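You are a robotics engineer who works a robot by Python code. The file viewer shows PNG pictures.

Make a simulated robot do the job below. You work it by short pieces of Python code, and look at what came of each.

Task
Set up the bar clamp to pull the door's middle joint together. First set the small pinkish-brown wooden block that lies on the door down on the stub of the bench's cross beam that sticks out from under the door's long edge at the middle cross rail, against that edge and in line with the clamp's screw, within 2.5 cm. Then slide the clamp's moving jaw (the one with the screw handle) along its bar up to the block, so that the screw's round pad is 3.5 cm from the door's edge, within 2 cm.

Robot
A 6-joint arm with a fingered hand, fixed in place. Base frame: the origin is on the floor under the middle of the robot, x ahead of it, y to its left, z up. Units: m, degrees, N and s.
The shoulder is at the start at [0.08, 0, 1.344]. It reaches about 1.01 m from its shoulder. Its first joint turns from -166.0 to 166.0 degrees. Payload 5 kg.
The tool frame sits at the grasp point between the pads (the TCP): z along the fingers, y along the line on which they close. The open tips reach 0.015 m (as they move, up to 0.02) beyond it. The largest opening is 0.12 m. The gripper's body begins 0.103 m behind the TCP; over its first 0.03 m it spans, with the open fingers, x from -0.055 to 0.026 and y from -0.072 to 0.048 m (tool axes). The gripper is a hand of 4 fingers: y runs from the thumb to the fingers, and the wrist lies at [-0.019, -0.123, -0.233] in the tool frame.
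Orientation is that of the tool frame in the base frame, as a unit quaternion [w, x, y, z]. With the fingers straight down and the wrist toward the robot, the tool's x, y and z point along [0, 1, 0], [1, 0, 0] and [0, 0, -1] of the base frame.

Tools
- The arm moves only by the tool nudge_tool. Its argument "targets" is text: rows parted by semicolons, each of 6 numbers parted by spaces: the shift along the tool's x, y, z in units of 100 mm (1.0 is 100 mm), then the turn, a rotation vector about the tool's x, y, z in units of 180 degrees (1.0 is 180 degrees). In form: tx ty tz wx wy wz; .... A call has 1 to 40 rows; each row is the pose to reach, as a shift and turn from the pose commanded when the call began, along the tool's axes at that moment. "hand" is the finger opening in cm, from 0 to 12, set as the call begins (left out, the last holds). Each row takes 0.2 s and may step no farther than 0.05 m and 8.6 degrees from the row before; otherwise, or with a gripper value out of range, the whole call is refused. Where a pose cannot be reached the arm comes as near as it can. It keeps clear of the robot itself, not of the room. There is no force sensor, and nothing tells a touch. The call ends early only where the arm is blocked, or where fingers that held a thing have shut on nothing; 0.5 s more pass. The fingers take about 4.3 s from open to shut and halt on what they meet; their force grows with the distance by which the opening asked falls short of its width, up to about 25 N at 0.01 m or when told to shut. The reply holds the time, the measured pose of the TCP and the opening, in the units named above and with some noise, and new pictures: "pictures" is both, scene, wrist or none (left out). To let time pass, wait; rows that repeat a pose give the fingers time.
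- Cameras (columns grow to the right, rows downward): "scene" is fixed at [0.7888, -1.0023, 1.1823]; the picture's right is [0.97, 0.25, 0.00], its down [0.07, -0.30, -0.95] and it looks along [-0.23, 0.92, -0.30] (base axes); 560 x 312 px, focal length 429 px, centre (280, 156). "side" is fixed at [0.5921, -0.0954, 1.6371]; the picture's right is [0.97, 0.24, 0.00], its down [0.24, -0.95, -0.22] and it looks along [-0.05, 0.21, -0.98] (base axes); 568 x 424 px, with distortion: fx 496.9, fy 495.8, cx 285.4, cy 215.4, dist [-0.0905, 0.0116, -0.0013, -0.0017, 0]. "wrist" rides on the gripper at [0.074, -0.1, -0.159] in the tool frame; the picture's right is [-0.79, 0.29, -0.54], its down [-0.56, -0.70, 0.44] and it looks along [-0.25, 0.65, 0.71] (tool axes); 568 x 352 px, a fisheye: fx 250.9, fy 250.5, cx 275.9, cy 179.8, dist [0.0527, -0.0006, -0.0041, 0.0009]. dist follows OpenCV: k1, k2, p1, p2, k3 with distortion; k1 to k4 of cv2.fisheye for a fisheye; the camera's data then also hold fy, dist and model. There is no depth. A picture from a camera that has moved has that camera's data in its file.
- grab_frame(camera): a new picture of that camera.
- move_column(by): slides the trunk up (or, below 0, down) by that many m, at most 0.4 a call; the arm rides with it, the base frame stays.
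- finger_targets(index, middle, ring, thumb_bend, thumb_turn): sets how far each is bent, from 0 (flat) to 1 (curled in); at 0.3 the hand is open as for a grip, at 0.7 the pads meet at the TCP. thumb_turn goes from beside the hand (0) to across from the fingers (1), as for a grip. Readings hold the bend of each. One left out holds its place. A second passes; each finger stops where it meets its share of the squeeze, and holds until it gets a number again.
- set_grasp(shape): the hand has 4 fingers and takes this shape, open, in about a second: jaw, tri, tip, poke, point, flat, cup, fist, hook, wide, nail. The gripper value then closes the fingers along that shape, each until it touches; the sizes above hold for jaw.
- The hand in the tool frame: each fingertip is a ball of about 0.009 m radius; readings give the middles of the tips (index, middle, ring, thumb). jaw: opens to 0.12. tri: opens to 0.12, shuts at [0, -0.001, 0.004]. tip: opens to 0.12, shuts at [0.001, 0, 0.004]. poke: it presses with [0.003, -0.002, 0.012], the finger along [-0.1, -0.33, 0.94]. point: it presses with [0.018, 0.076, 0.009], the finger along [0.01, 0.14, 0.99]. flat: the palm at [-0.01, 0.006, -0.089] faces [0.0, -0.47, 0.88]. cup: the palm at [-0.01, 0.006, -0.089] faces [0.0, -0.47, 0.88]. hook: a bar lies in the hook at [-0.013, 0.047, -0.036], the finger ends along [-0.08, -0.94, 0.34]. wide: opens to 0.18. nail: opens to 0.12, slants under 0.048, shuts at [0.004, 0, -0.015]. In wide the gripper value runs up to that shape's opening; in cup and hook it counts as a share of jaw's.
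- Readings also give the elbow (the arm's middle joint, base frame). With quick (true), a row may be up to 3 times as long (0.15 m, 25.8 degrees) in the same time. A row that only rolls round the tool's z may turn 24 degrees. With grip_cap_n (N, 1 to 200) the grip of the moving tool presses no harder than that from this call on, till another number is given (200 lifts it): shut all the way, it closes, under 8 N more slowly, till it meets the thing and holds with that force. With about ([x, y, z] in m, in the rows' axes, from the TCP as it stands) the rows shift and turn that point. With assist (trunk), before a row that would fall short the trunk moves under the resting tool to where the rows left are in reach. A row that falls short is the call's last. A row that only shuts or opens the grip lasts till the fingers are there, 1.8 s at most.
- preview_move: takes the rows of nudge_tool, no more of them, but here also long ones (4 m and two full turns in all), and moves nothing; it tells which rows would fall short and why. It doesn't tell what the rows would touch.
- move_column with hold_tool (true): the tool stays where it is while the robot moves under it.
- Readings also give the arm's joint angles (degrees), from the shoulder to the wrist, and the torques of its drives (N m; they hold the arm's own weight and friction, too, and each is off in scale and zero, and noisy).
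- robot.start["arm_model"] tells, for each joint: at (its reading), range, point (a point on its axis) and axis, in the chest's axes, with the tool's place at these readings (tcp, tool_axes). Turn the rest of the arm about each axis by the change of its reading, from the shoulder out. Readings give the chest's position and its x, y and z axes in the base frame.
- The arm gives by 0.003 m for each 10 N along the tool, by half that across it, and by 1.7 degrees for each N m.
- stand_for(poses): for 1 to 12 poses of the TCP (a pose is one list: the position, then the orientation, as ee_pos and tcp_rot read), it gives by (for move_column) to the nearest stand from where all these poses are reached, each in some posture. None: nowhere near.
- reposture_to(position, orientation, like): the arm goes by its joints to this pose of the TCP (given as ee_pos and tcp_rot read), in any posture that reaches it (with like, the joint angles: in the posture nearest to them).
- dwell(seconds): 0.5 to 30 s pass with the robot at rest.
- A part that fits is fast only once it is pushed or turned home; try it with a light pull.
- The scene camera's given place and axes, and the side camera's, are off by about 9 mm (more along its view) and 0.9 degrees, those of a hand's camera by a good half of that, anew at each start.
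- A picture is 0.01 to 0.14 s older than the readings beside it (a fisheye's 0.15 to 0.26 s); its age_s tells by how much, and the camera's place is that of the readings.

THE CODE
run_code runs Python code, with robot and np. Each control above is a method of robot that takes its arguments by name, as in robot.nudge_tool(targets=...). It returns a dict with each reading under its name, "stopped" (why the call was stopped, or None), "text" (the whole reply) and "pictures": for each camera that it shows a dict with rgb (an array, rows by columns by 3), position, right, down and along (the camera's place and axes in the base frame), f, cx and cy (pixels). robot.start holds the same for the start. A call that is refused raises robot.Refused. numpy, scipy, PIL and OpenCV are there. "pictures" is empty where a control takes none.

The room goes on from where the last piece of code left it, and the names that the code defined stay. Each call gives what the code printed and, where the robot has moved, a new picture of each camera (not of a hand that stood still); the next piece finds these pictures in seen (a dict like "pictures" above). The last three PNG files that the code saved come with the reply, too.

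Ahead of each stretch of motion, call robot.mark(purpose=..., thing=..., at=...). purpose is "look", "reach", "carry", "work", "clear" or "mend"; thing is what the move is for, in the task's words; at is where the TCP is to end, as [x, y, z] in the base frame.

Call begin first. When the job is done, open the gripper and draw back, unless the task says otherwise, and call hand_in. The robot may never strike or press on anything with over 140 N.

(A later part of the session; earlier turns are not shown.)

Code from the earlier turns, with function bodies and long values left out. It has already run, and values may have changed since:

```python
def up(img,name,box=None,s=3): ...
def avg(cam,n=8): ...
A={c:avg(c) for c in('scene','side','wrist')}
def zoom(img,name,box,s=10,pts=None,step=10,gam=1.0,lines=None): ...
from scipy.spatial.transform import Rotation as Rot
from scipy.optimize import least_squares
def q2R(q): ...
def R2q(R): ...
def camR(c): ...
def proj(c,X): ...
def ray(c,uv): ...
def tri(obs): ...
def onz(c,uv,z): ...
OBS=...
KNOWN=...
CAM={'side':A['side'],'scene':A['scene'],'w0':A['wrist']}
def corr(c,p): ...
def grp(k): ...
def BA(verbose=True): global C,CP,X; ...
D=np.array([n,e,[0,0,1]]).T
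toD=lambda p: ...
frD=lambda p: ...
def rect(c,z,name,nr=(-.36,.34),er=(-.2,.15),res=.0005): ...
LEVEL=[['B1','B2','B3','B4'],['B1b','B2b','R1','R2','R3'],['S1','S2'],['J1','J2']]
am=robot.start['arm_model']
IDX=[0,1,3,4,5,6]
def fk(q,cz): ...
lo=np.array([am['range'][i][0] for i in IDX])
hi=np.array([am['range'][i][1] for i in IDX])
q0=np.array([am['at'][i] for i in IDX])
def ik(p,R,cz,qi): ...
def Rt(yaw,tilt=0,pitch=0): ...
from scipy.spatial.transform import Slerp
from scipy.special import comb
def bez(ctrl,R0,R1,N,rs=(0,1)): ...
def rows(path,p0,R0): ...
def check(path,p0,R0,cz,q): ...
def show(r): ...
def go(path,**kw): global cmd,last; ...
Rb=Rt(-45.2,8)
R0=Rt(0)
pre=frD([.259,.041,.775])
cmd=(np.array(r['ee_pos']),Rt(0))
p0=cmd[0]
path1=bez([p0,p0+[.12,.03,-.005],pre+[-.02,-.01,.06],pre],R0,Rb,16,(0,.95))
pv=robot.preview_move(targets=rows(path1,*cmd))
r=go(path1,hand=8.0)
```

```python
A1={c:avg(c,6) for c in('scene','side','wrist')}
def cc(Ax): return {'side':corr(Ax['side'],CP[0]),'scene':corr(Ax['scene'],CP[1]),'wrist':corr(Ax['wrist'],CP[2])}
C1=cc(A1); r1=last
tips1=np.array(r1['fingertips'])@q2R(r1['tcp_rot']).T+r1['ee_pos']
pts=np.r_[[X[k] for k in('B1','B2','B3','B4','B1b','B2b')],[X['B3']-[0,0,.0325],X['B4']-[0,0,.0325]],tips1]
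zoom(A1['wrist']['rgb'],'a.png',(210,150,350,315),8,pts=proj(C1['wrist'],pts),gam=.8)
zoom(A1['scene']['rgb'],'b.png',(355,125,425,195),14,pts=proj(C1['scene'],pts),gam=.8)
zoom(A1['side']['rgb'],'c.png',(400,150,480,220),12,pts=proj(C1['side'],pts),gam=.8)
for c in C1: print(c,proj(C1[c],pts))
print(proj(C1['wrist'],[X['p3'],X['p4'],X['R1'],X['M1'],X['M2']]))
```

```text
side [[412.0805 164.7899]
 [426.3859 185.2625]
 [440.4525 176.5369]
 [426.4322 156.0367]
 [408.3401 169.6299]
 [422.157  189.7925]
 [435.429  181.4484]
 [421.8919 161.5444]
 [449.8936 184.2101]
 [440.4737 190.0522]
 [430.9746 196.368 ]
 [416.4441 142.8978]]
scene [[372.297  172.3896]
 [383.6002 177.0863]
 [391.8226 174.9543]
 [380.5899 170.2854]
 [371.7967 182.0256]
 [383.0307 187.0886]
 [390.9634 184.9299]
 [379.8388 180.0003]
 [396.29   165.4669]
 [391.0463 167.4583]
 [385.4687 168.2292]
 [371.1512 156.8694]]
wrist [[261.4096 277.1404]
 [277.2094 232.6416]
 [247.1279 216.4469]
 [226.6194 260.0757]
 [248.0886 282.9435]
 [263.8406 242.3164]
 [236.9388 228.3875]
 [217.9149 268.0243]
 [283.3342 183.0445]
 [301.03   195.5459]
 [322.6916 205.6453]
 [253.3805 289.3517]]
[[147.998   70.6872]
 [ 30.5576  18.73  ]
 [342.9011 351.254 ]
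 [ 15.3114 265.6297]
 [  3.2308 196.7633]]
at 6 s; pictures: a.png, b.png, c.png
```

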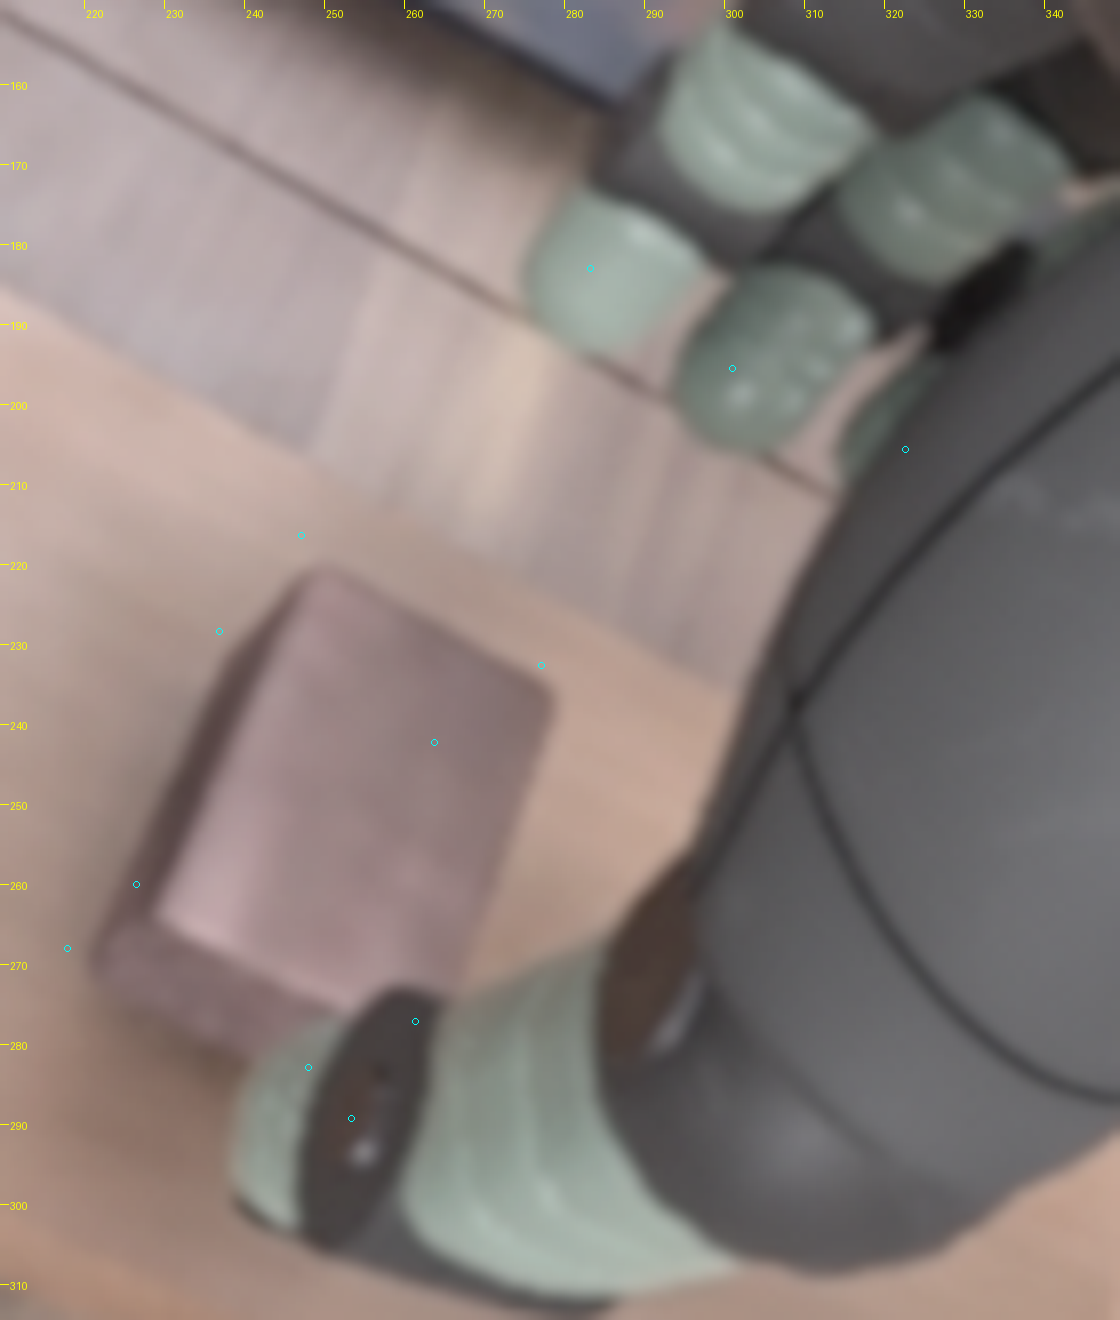

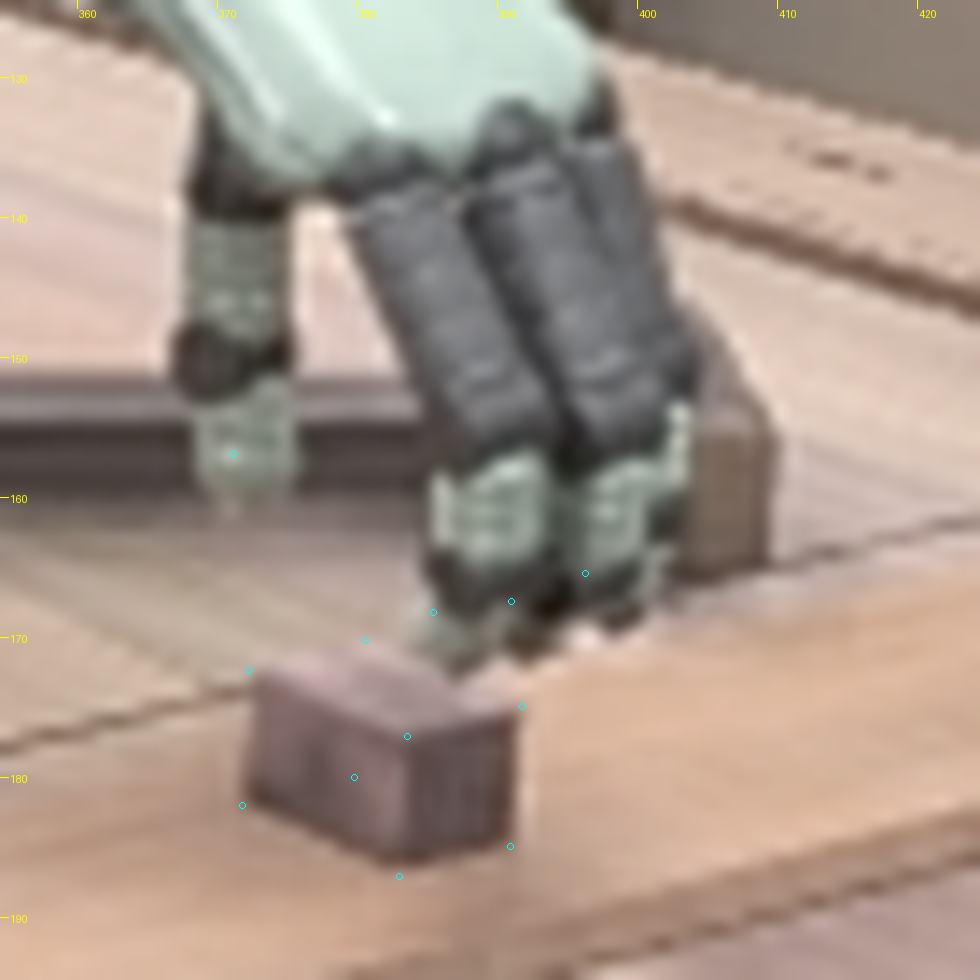

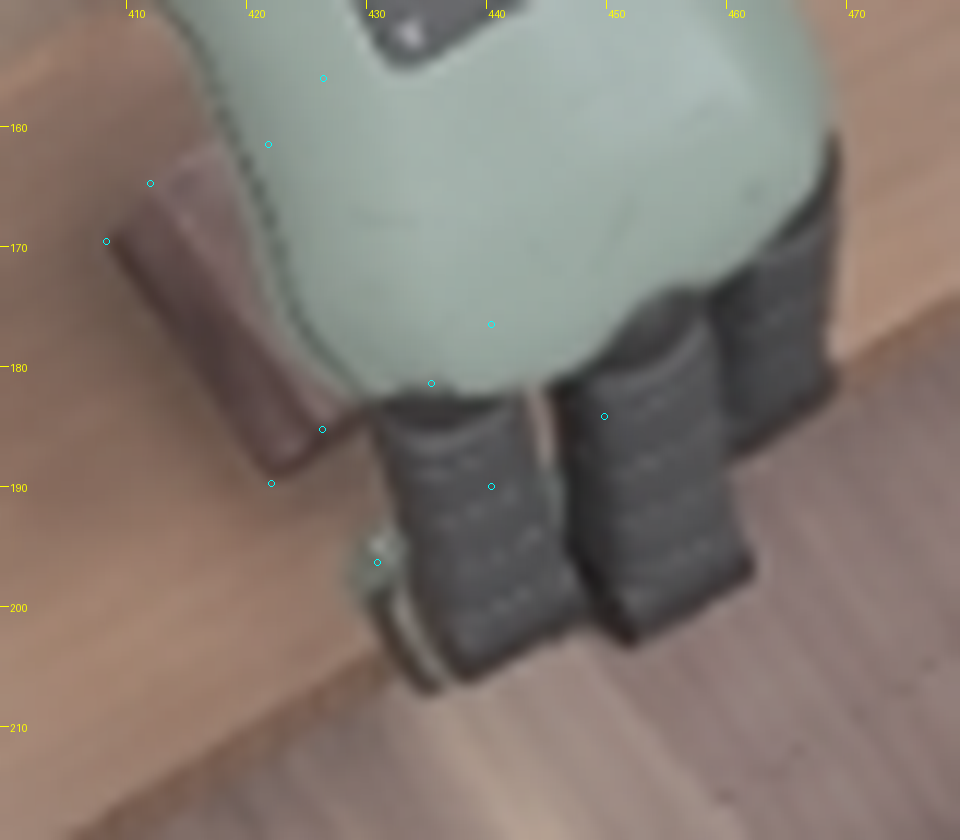

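```python
CAM['w1']=A1['wrist']
OBS['B2']['w1']=(279.6,235.5); OBS['B3']['w1']=(248.7,218.8); OBS['B4']['w1']=(228.2,264.3)
OBS['B4b']=dict(w1=(219.3,271.3),w0=(215.5,119.3))
g=A1['wrist']['rgb'].astype(float).sum(2); sub=g[68:77,143:157]; w=np.clip(sub-330,0,None); yy,xx=np.mgrid[68:77,143:157]; print((w*xx).sum()/w.sum(),(w*yy).sum()/w.sum())
zoom(A1['wrist']['rgb'],'a.png',(0,0,180,110),7,pts=proj(C1['wrist'],[X['p3'],X['p4']]))
OBS['p3']['w1']=(149.3,71.8)
LEVEL[1].append('B4b')
KNOWN+=[('scene',tips1[3],(372,157),.8),('scene',tips1[2],(386.7,169.3),1),('side',tips1[2],(433,196.5),1.5),('w1',tips1[0],(284.3,184.3),1),('w1',tips1[1],(302.3,197),1)]
BA(False)
print(CP[:,:3],np.degrees(CP[:,3:]))
for k in ['B1','B2','B3','B4','B1b','B2b','B4b','S1','S2','R1','R2','riv','p3','J1','J2','E1','E2']: print(k,toD(X[k]),' '.join('%s:%.1f'%(c,np.linalg.norm(proj(C[c],X[k])[0]-uv)) for c,uv in OBS[k].items()))
for k,Pt,uv,sg in KNOWN: print(k,proj(C[k],Pt)[0]-uv)
```

```text
149.3960396039604 71.26385270105958
[[ 0.003  -0.0025  0.004 ]
 [-0.0011  0.0004  0.0077]
 [ 0.     -0.0005  0.0042]] [[ 0.5325  0.5001  0.2354]
 [-0.0109  0.2866  0.09  ]
 [-0.0327 -0.1676 -0.29  ]]
B1 [0.2436 0.0671 0.7305] side:0.3 scene:0.6 w0:0.3
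B2 [0.2438 0.0186 0.7308] side:0.2 scene:0.1 w0:0.7 w1:0.1
B3 [0.2781 0.0188 0.7309] side:0.3 scene:0.3 w0:0.5 w1:0.3
B4 [0.2782 0.0679 0.7308] side:0.1 scene:0.2 w0:0.8 w1:0.3
B1b [0.2446 0.0674 0.6987] side:0.1 scene:0.1 w0:0.5
B2b [0.2446 0.0186 0.6988] side:0.1 scene:0.4 w0:0.3
B4b [0.2785 0.0676 0.6987] w1:0.2 w0:0.7
S1 [-0.0325  0.0219  0.6607] side:0.1 scene:0.1 w0:0.4
S2 [-0.031  -0.0172  0.6608] side:0.0 scene:0.1 w0:0.1
R1 [0.1147 0.0993 0.6985] side:0.1 w0:0.2
R2 [ 0.1153 -0.0151  0.6982] side:0.3 w0:1.3 scene:0.1
riv [-0.2451 -0.1351  0.7121] side:0.1 scene:0.1 w0:0.3
p3 [ 0.4895 -0.1112  0.7125] side:0.3 scene:0.5 w0:0.2 w1:0.2
J1 [-0.1951 -0.1546  0.7179] side:0.2 scene:0.3
J2 [-0.1612 -0.1529  0.7184] side:0.1 scene:0.3
E1 [-0.2561 -0.1221  0.7048] side:0.2 scene:0.1 w0:0.6
E2 [-0.2553 -0.1512  0.7103] side:0.1 scene:0.2 w0:0.4
scene [ 0.3504 -0.0757]
scene [-0.0242  0.682 ]
side [-0.9457  1.3225]
w0 [0.2404 0.3451]
w0 [0.4899 0.0022]
w0 [0.6151 0.7234]
w0 [2.0448 0.8253]
scene [-0.0145  0.3612]
scene [-0.2467 -0.4982]
side [-0.7972  0.6807]
w1 [-0.3071 -0.5827]
w1 [-0.592  -0.7722]
at 6 s; pictures: a.png
```

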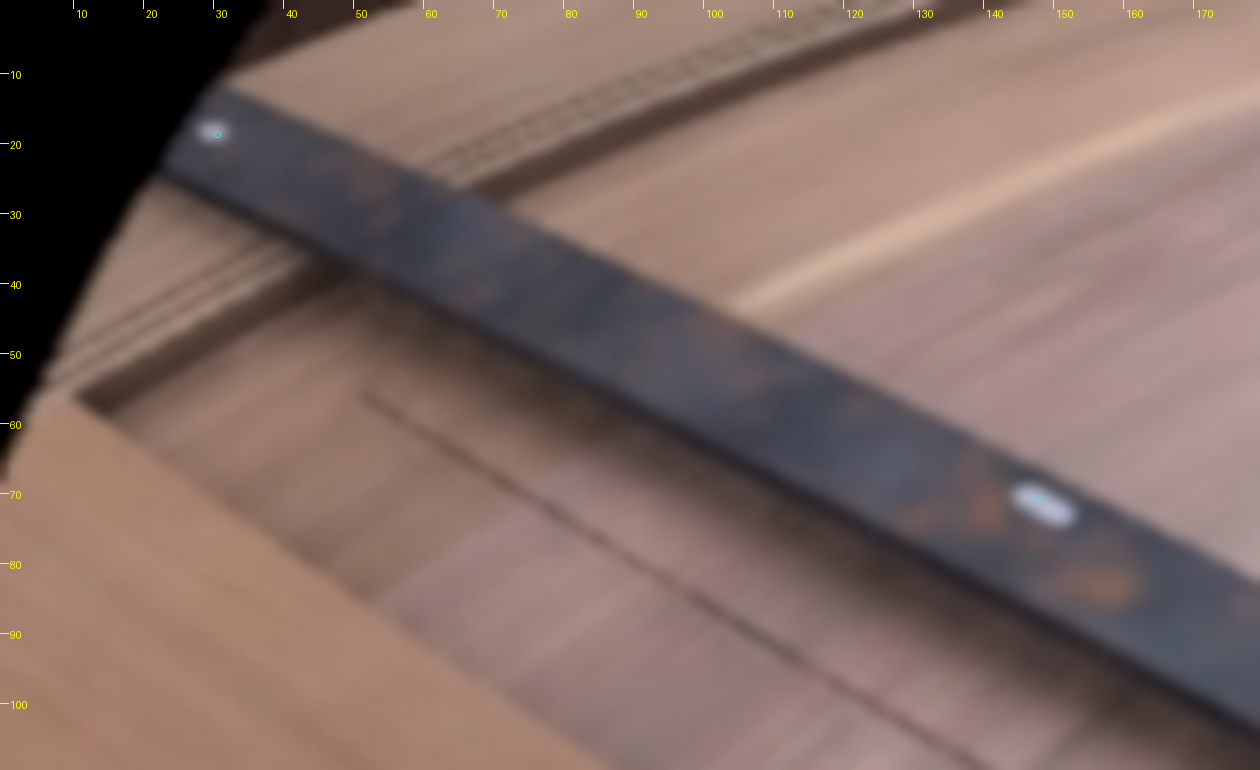

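```python
OBS['p3']['w1']=(148.6,71.5); OBS['p4']['w1']=(29.8,18.3); BA(False)
gp=frD([.2595,.0432,.7238])
robot.mark(purpose='reach',thing='small pinkish-brown wooden block',at=[float(v) for v in gp])
r=go(bez([cmd[0],gp],Rb,Rb,5))
r=go([cmd],hand=3.6,grip_cap_n=15)
```

```text
None t 6.8 D [0.2611 0.044  0.7228] err [ 0.0006  0.0017 -0.001 ] rot [ 0.0655 -0.0313  0.0068] w 0.0819 [0.43, 0.43, 0.43, 0.42, 0.99]
tips [[ 0.2695 -0.0051  0.7184]
 [ 0.2487 -0.005   0.7158]
 [ 0.2255 -0.0059  0.7179]
 [ 0.2615  0.0939  0.7186]]
[-28.4, 48.3, 0.0, 43.0, -34.3, -75.1, 80.5] [0.6, 27.36, 0.23, 9.48, -1.07, 0.48, 0.11] [-0.0003, 0.0007, 1.224]
None t 8.5 D [0.2611 0.0442 0.7225] err [ 0.0004  0.0018 -0.0013] rot [ 0.0655 -0.0313  0.0068] w 0.0424 [0.56, 0.56, 0.61, 0.55, 1.0]
tips [[0.2695 0.015  0.7193]
 [0.2478 0.014  0.7156]
 [0.2261 0.0211 0.7177]
 [0.2617 0.077  0.7181]]
[-28.4, 48.3, 0.0, 43.0, -34.3, -75.1, 80.5] [0.95, 28.5, 0.39, 9.73, -1.17, 0.4, 0.06] [-0.0004, 0.0007, 1.224]
at 8 s; pictures: scene, wrist, side
```

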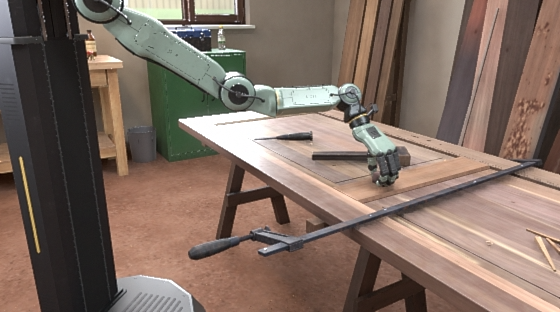

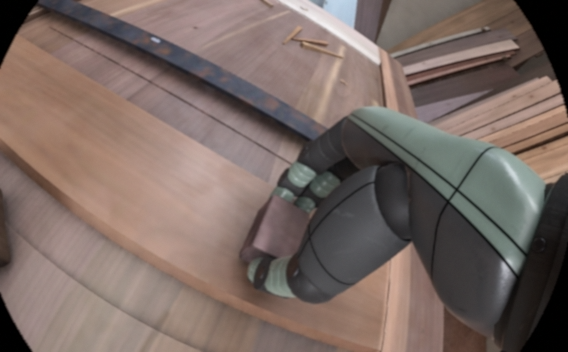

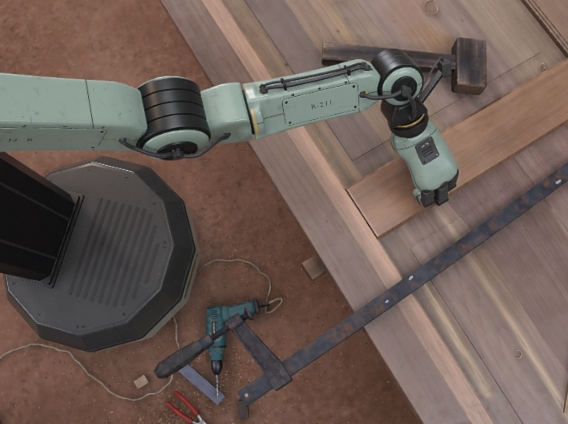

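```python
A2={c:avg(c,6) for c in('scene','side','wrist')}
C2=cc(A2); r2=last
tipsW=lambda r:np.array(r['fingertips'])@q2R(r['tcp_rot']).T+r['ee_pos']
top=np.array([X[k] for k in('B1','B2','B3','B4')]); blk=np.r_[top,top-[0,0,.032]]
pts=np.r_[blk,tipsW(r2)]
zoom(A2['wrist']['rgb'],'a.png',(220,150,350,305),8,pts=proj(C2['wrist'],pts),gam=.7)
zoom(A2['scene']['rgb'],'b.png',(355,135,425,200),14,pts=proj(C2['scene'],pts),gam=.7)
print(proj(C2['wrist'],pts), proj(C2['wrist'],[X['p3']]))
```

```text
[[295.1536 265.7245]
 [309.7904 213.4364]
 [274.4871 193.4436]
 [253.0458 245.4816]
 [276.1197 274.8111]
 [291.4433 227.5946]
 [259.4055 210.1531]
 [238.8519 257.3039]
 [278.4684 201.7057]
 [297.8973 214.5305]
 [317.6252 231.2214]
 [262.1555 271.5109]] [[155.595   40.5222]]
at 8 s; pictures: a.png, b.png
```

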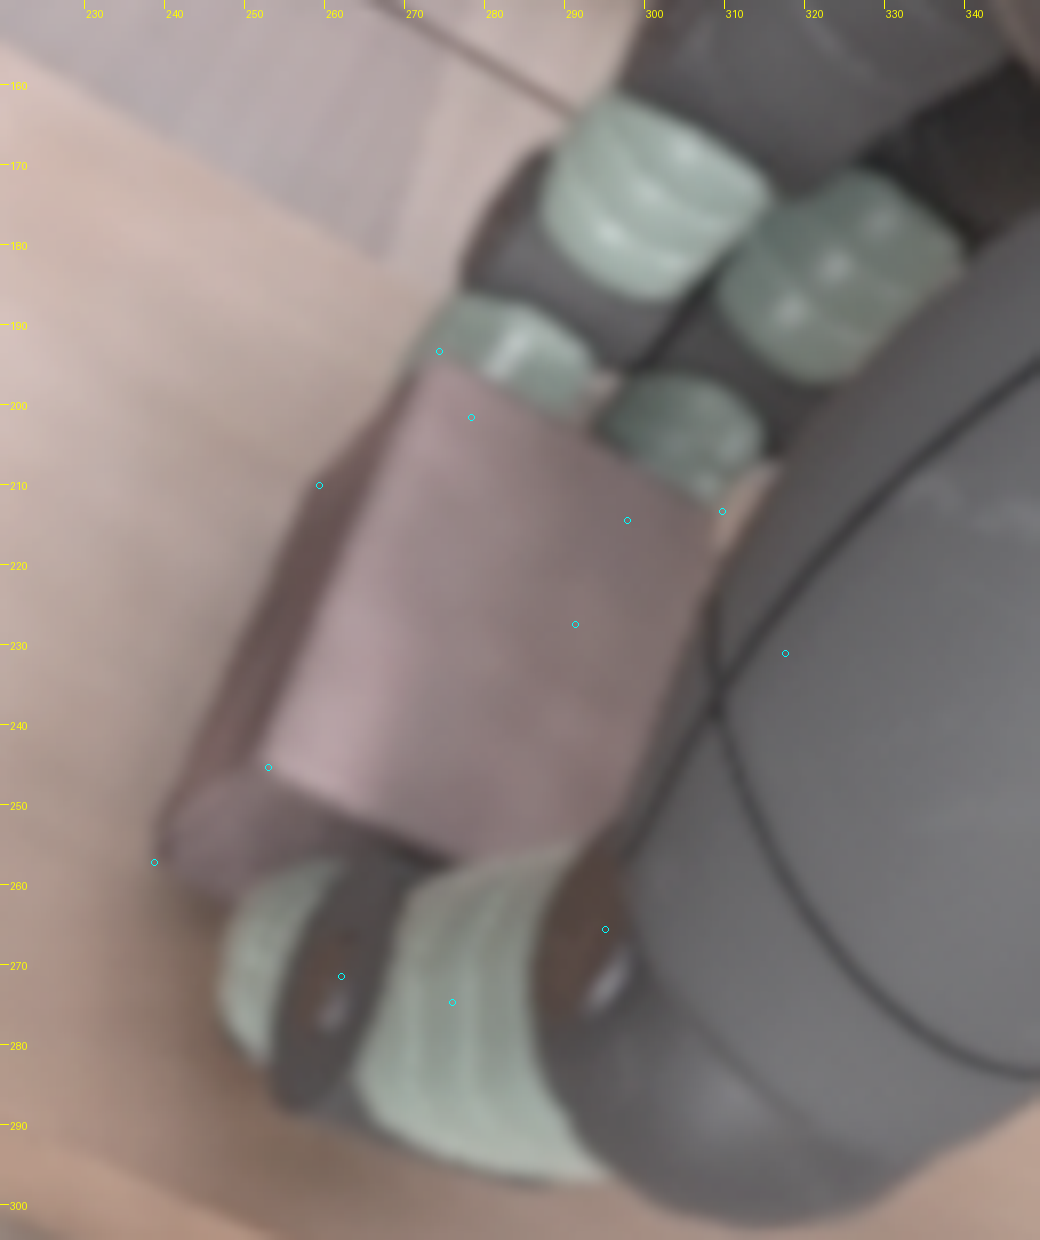

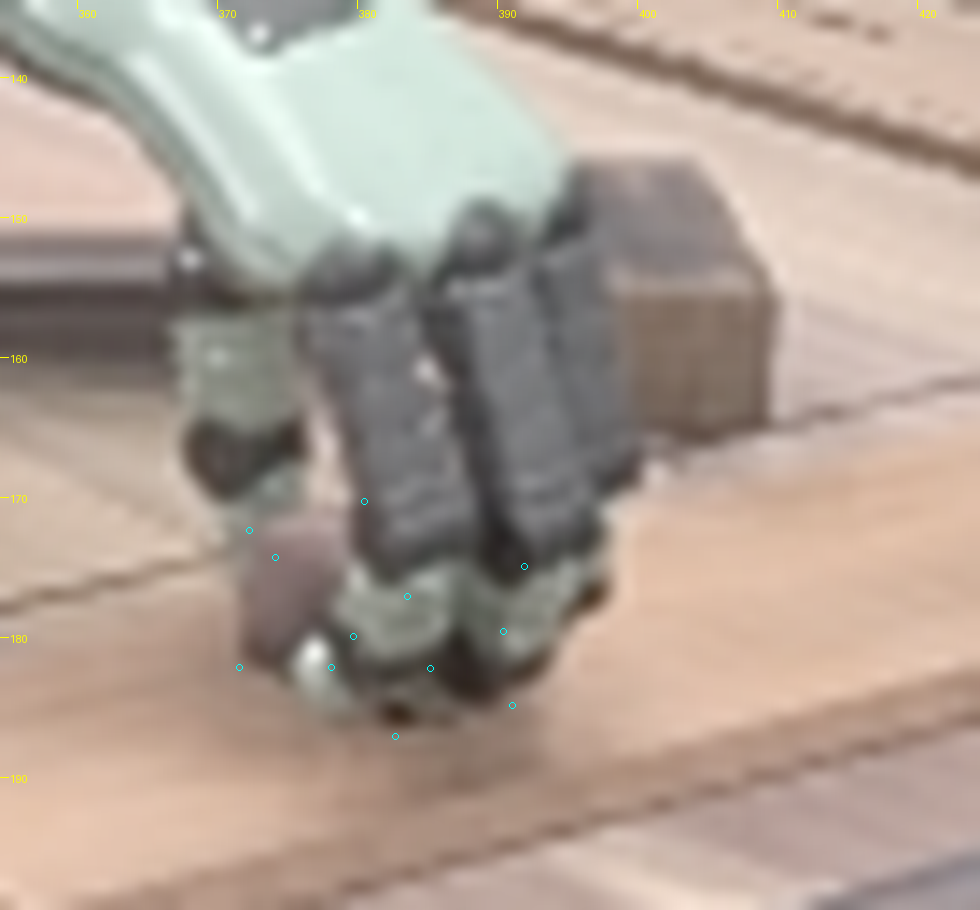

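```python
Rg=q2R(r2['tcp_rot']); blkT=(blk-np.array(r2['ee_pos']))@Rg
hov=frD([-.024,-.0005,.728])
robot.mark(purpose='carry',thing='small pinkish-brown wooden block',at=[float(v) for v in frD([-.019,0,.685])])
p=cmd[0]
path=bez([p,p+[0,0,.075],hov+[0,0,.07],hov],Rb,Rb,16)
print(robot.preview_move(targets=rows(path,*cmd))['text'])
r=go(path)
A3={c:avg(c,6) for c in('scene','side','wrist')}
C3=cc(A3); r3=last
blkW=lambda r:blkT@q2R(r['tcp_rot']).T+r['ee_pos']
edge=frD(np.array([[0,v,.6985] for v in np.arange(-.1,.121,.02)]))
pts=np.r_[blkW(r3),[X['S1'],X['S2'],X['R1'],X['R2'],X['p1'],X['p2']],edge]
zoom(A3['wrist']['rgb'],'a.png',(90,60,380,352),4,pts=proj(C3['wrist'],pts),gam=.7,step=20)
zoom(A3['scene']['rgb'],'b.png',(280,160,360,240),12,pts=proj(C3['scene'],pts),gam=.7)
zoom(A3['side']['rgb'],'c.png',(275,220,365,310),10,pts=proj(C3['side'],pts),gam=.7)
```

```text
every row is in reach
fingertips at the last pose, as now bent (base frame): [[0.65, 0.022, 0.723], [0.634, 0.007, 0.72], [0.614, -0.003, 0.722], [0.599, 0.062, 0.723]]
None t 11.9 D [-0.0215  0.0003  0.7268] err [ 0.0012  0.0023 -0.0012] rot [0.1712 0.0123 0.0142] w 0.0421 [0.56, 0.56, 0.61, 0.55, 1.0]
tips [[-0.0131 -0.0288  0.7236]
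 [-0.0348 -0.0299  0.7198]
 [-0.0565 -0.0228  0.7219]
 [-0.0196  0.0343  0.724 ]]
[-12.0, 10.3, 0.0, 107.6, -26.3, -90.1, 53.1] [0.35, 14.84, 0.26, 9.53, -0.85, 1.09, 0.11] [-0.0004, 0.0006, 1.224]
at 12 s; pictures: scene, wrist, side, a.png, b.png, c.png
```

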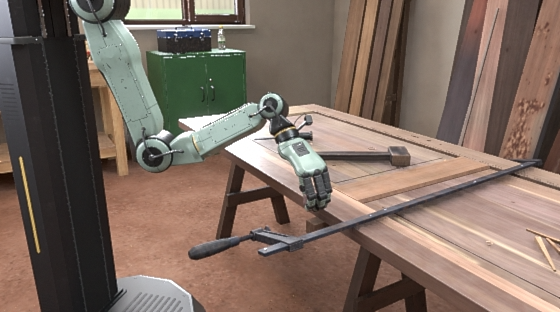

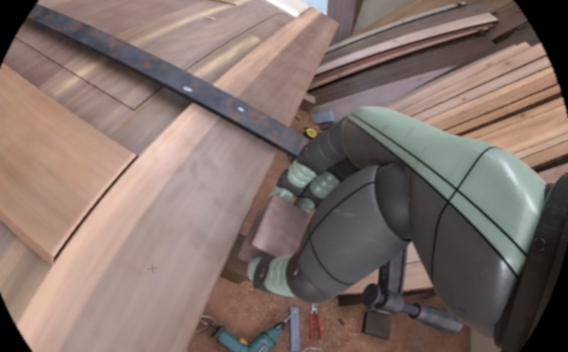

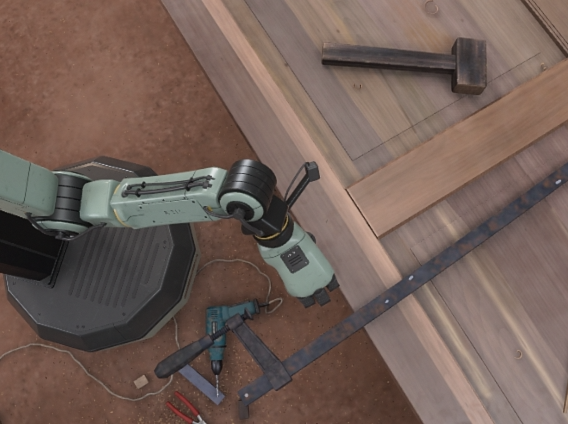

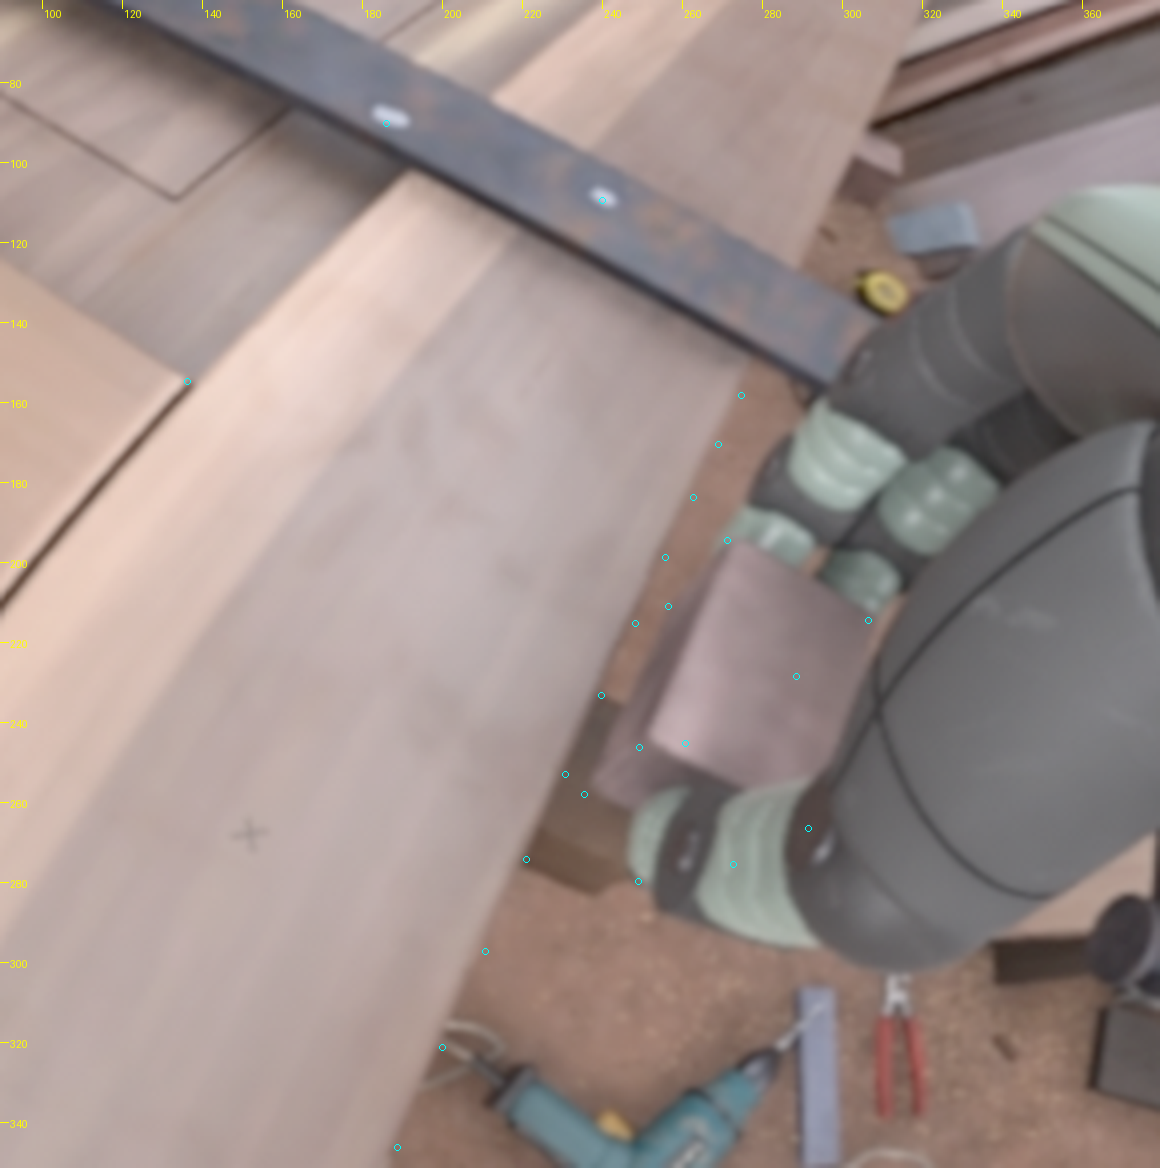

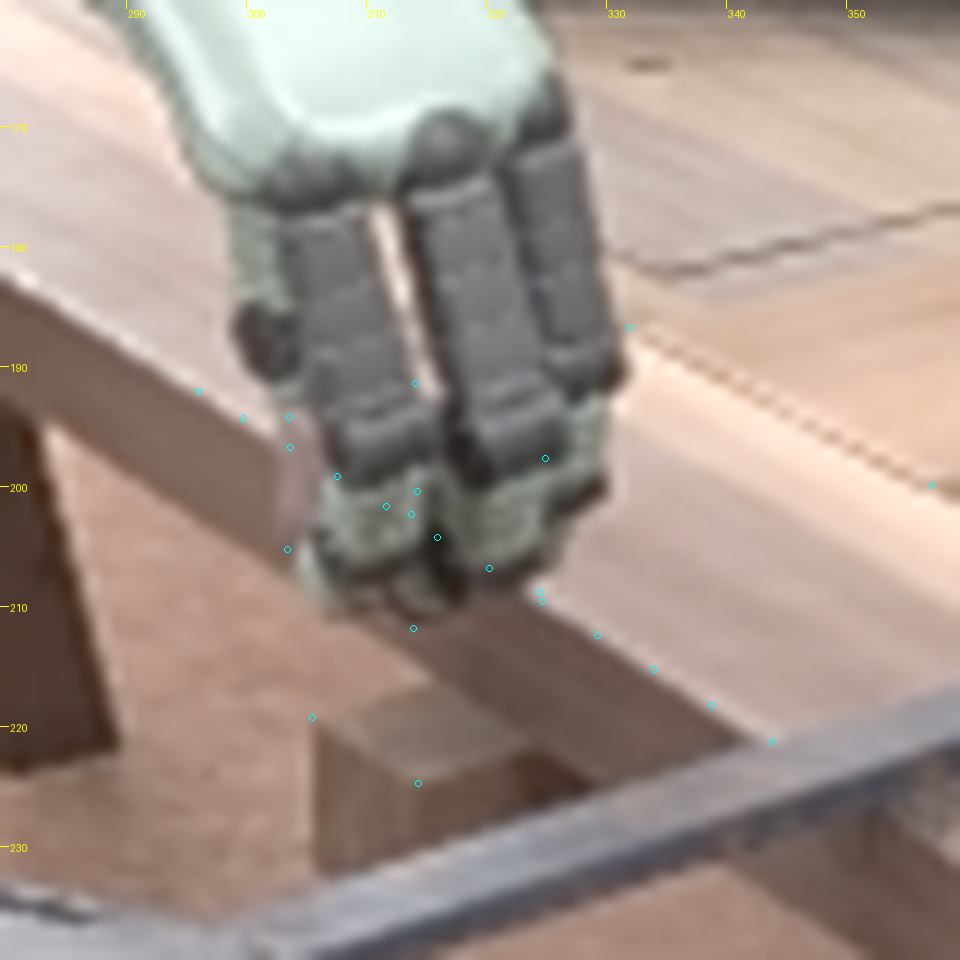

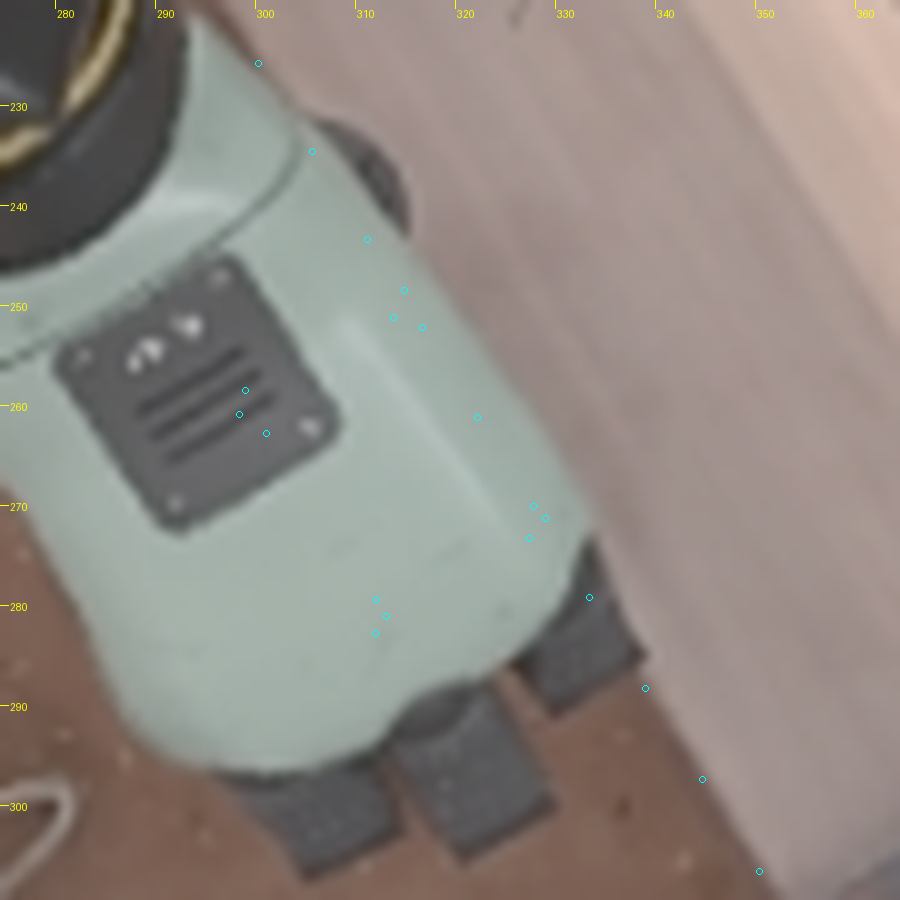

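```python
def tool_from_cam(c):
    # nominal mount, from the start
    Rc0=camR(A['wrist']); Rt0=np.array(am['tool_axes']).T; pt0=np.array(am['tcp'])+[0,0,1.344]
    Rrel=Rc0.T@Rt0; prel=Rc0.T@(pt0-A['wrist']['position']); Rc=camR(c); return c['position']+Rc@prel,Rc@Rrel
for Ax,rr in((A,robot.start),(A1,r1),(A2,r2),(A3,r3)):
    print(toD(tool_from_cam(Ax['wrist'])[0]),toD(rr['ee_pos']),(Ax['wrist']['position']-np.array(rr['ee_pos']))@q2R(rr['tcp_rot']))
print(robot.grab_frame(camera='wrist').get('ee_pos'))
blkC=(blk-C2['wrist']['position'])@camR(C2['wrist'])
b3=blkC@camR(C3['wrist']).T+C3['wrist']['position']; print(toD(b3))
im=A3['wrist']['rgb'].astype(float); g=im[...,2]
Ew=[]
for v in list(range(160,232,8))+list(range(285,350,8)):
    u0=int(round(np.interp(v,[158,233,346],[273,238,187]))); row=g[v,u0-5:u0+6]; d=-np.diff(row); i=np.argmax(d); j=np.arange(max(i-2,0),min(i+3,len(d))); w=np.clip(d[j],0,None); uu=u0-5+.5+np.dot(w,j)/w.sum()
    Ew.append(toD(onz(C3['wrist'],(uu,v),.6985)))
print(np.array(Ew))
print('side edge',[toD(onz(C['side'],uv,.6985)) for uv in[(300,225),(353,311)]])
zoom(A3['wrist']['rgb'],'a.png',(205,150,335,305),8,pts=proj(C3['wrist'],b3),gam=.7)
zoom(A3['wrist']['rgb'],'b.png',(340,230,480,350),8,gam=.6)
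```

```text
[-0.049   0.2179  0.9761] [-0.0491  0.2172  0.9762] [ 0.0737 -0.102  -0.1585]
[0.2594 0.0404 0.7728] [0.2598 0.0405 0.774 ] [ 0.073  -0.1014 -0.1573]
[0.2621 0.0434 0.7227] [0.2611 0.0442 0.7225] [ 0.0745 -0.1004 -0.1587]
[-0.0222 -0.0017  0.7288] [-0.0215  0.0003  0.7268] [ 0.0732 -0.1    -0.1602]
None
[[-0.0407  0.0219  0.7369]
 [-0.0404 -0.0264  0.7373]
 [-0.0062 -0.0262  0.7374]
 [-0.0062  0.0228  0.7372]
 [-0.0407  0.0219  0.7049]
 [-0.0404 -0.0265  0.7053]
 [-0.0062 -0.0262  0.7054]
 [-0.0062  0.0227  0.7052]]
[[ 0.002  -0.0956  0.6985]
 [ 0.0023 -0.0822  0.6985]
 [ 0.0021 -0.0701  0.6985]
 [ 0.0023 -0.0584  0.6985]
 [ 0.0025 -0.0473  0.6985]
 [ 0.0027 -0.0368  0.6985]
 [ 0.0022 -0.0273  0.6985]
 [ 0.0025 -0.0177  0.6985]
 [ 0.0027 -0.0086  0.6985]
 [ 0.0021  0.0504  0.6985]
 [ 0.002   0.0573  0.6985]
 [ 0.0023  0.0642  0.6985]
 [ 0.0016  0.0706  0.6985]
 [ 0.0018  0.0773  0.6985]
 [ 0.0012  0.0835  0.6985]
 [ 0.0011  0.0899  0.6985]
 [ 0.0013  0.0964  0.6985]
 [ 0.0006  0.1024  0.6985]]
side edge [array([0.0003, 0.0818, 0.6985]), array([-0.0002, -0.1092,  0.6985])]
at 12 s; pictures: a.png, b.png
```

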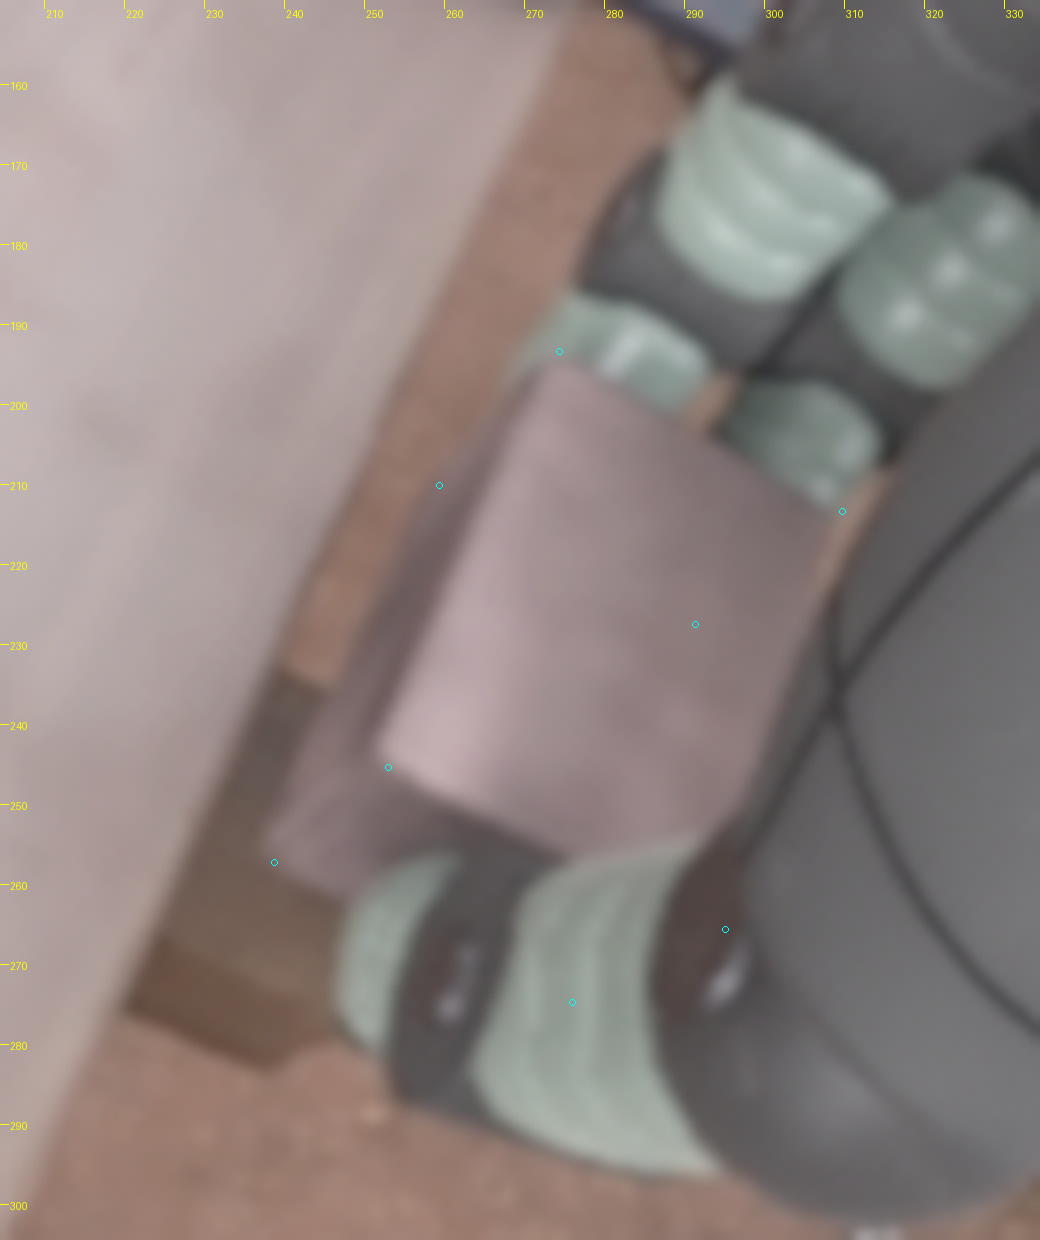

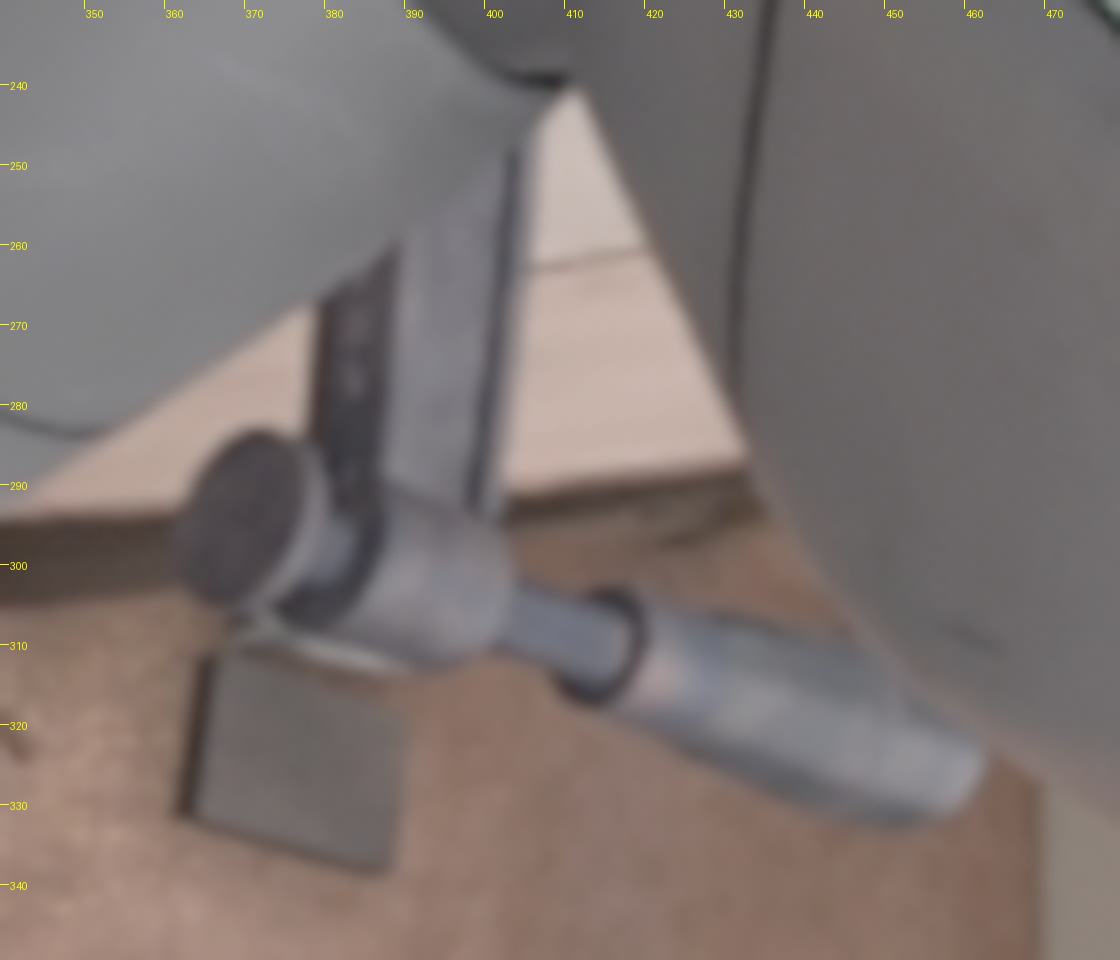

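```python
def onn(c,uv,nn):
    d=ray(c,uv)@D; o=toD(c['position']); return o+d*(nn-o[0])/d[0]
print([onn(C['scene'],uv,0.0005) for uv in[(324,222),(290,188.7),(290,199),(342,221.3),(360,244.5)]])
tg=frD([-.0178,0.0,.6852])
robot.mark(purpose='carry',thing='small pinkish-brown wooden block',at=[float(v) for v in tg])
path=bez([cmd[0],frD([-.022,0,.70]),frD([-.023,0,.686]),tg],Rb,Rb,9)
r=go(path)
A4={c:avg(c,6) for c in('scene','side','wrist')}
C4=cc(A4); r4=last
b4=blkC@camR(C4['wrist']).T+C4['wrist']['position']; print(toD(b4))
pts=np.r_[b4,[X['S1'],X['S2']],edge]
zoom(A4['wrist']['rgb'],'a.png',(205,150,335,305),8,pts=proj(C4['wrist'],pts),gam=.7)
zoom(A4['scene']['rgb'],'b.png',(280,175,360,245),14,pts=proj(C4['scene'],b4),gam=.7)
```

```text
[array([ 0.0005, -0.0181,  0.6614]), array([0.0005, 0.1538, 0.6972]), array([0.0005, 0.1533, 0.6641]), array([ 0.0005, -0.0921,  0.6951]), array([ 0.0005, -0.1628,  0.6638])]
None t 14.0 D [-0.0188  0.0003  0.6851] err [-0.0009 -0.0005 -0.0001] rot [0.0219 0.0744 0.0038] w 0.0425 [0.56, 0.56, 0.61, 0.55, 1.0]
tips [[-0.0103 -0.0289  0.6819]
 [-0.032  -0.0299  0.6782]
 [-0.0537 -0.0228  0.6802]
 [-0.0169  0.0343  0.6823]]
[-12.4, 8.9, 0.0, 102.1, -26.8, -84.0, 56.6] [0.25, 13.13, 0.26, 7.77, -0.33, 0.86, 0.08] [-0.001, 0.0005, 1.2241]
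[[-0.0373  0.022   0.696 ]
 [-0.0369 -0.0264  0.6965]
 [-0.0027 -0.0261  0.6966]
 [-0.0028  0.0229  0.6963]
 [-0.0373  0.0219  0.664 ]
 [-0.037  -0.0265  0.6645]
 [-0.0028 -0.0262  0.6646]
 [-0.0028  0.0228  0.6643]]
at 14 s; pictures: scene, wrist, side, a.png, b.png
```

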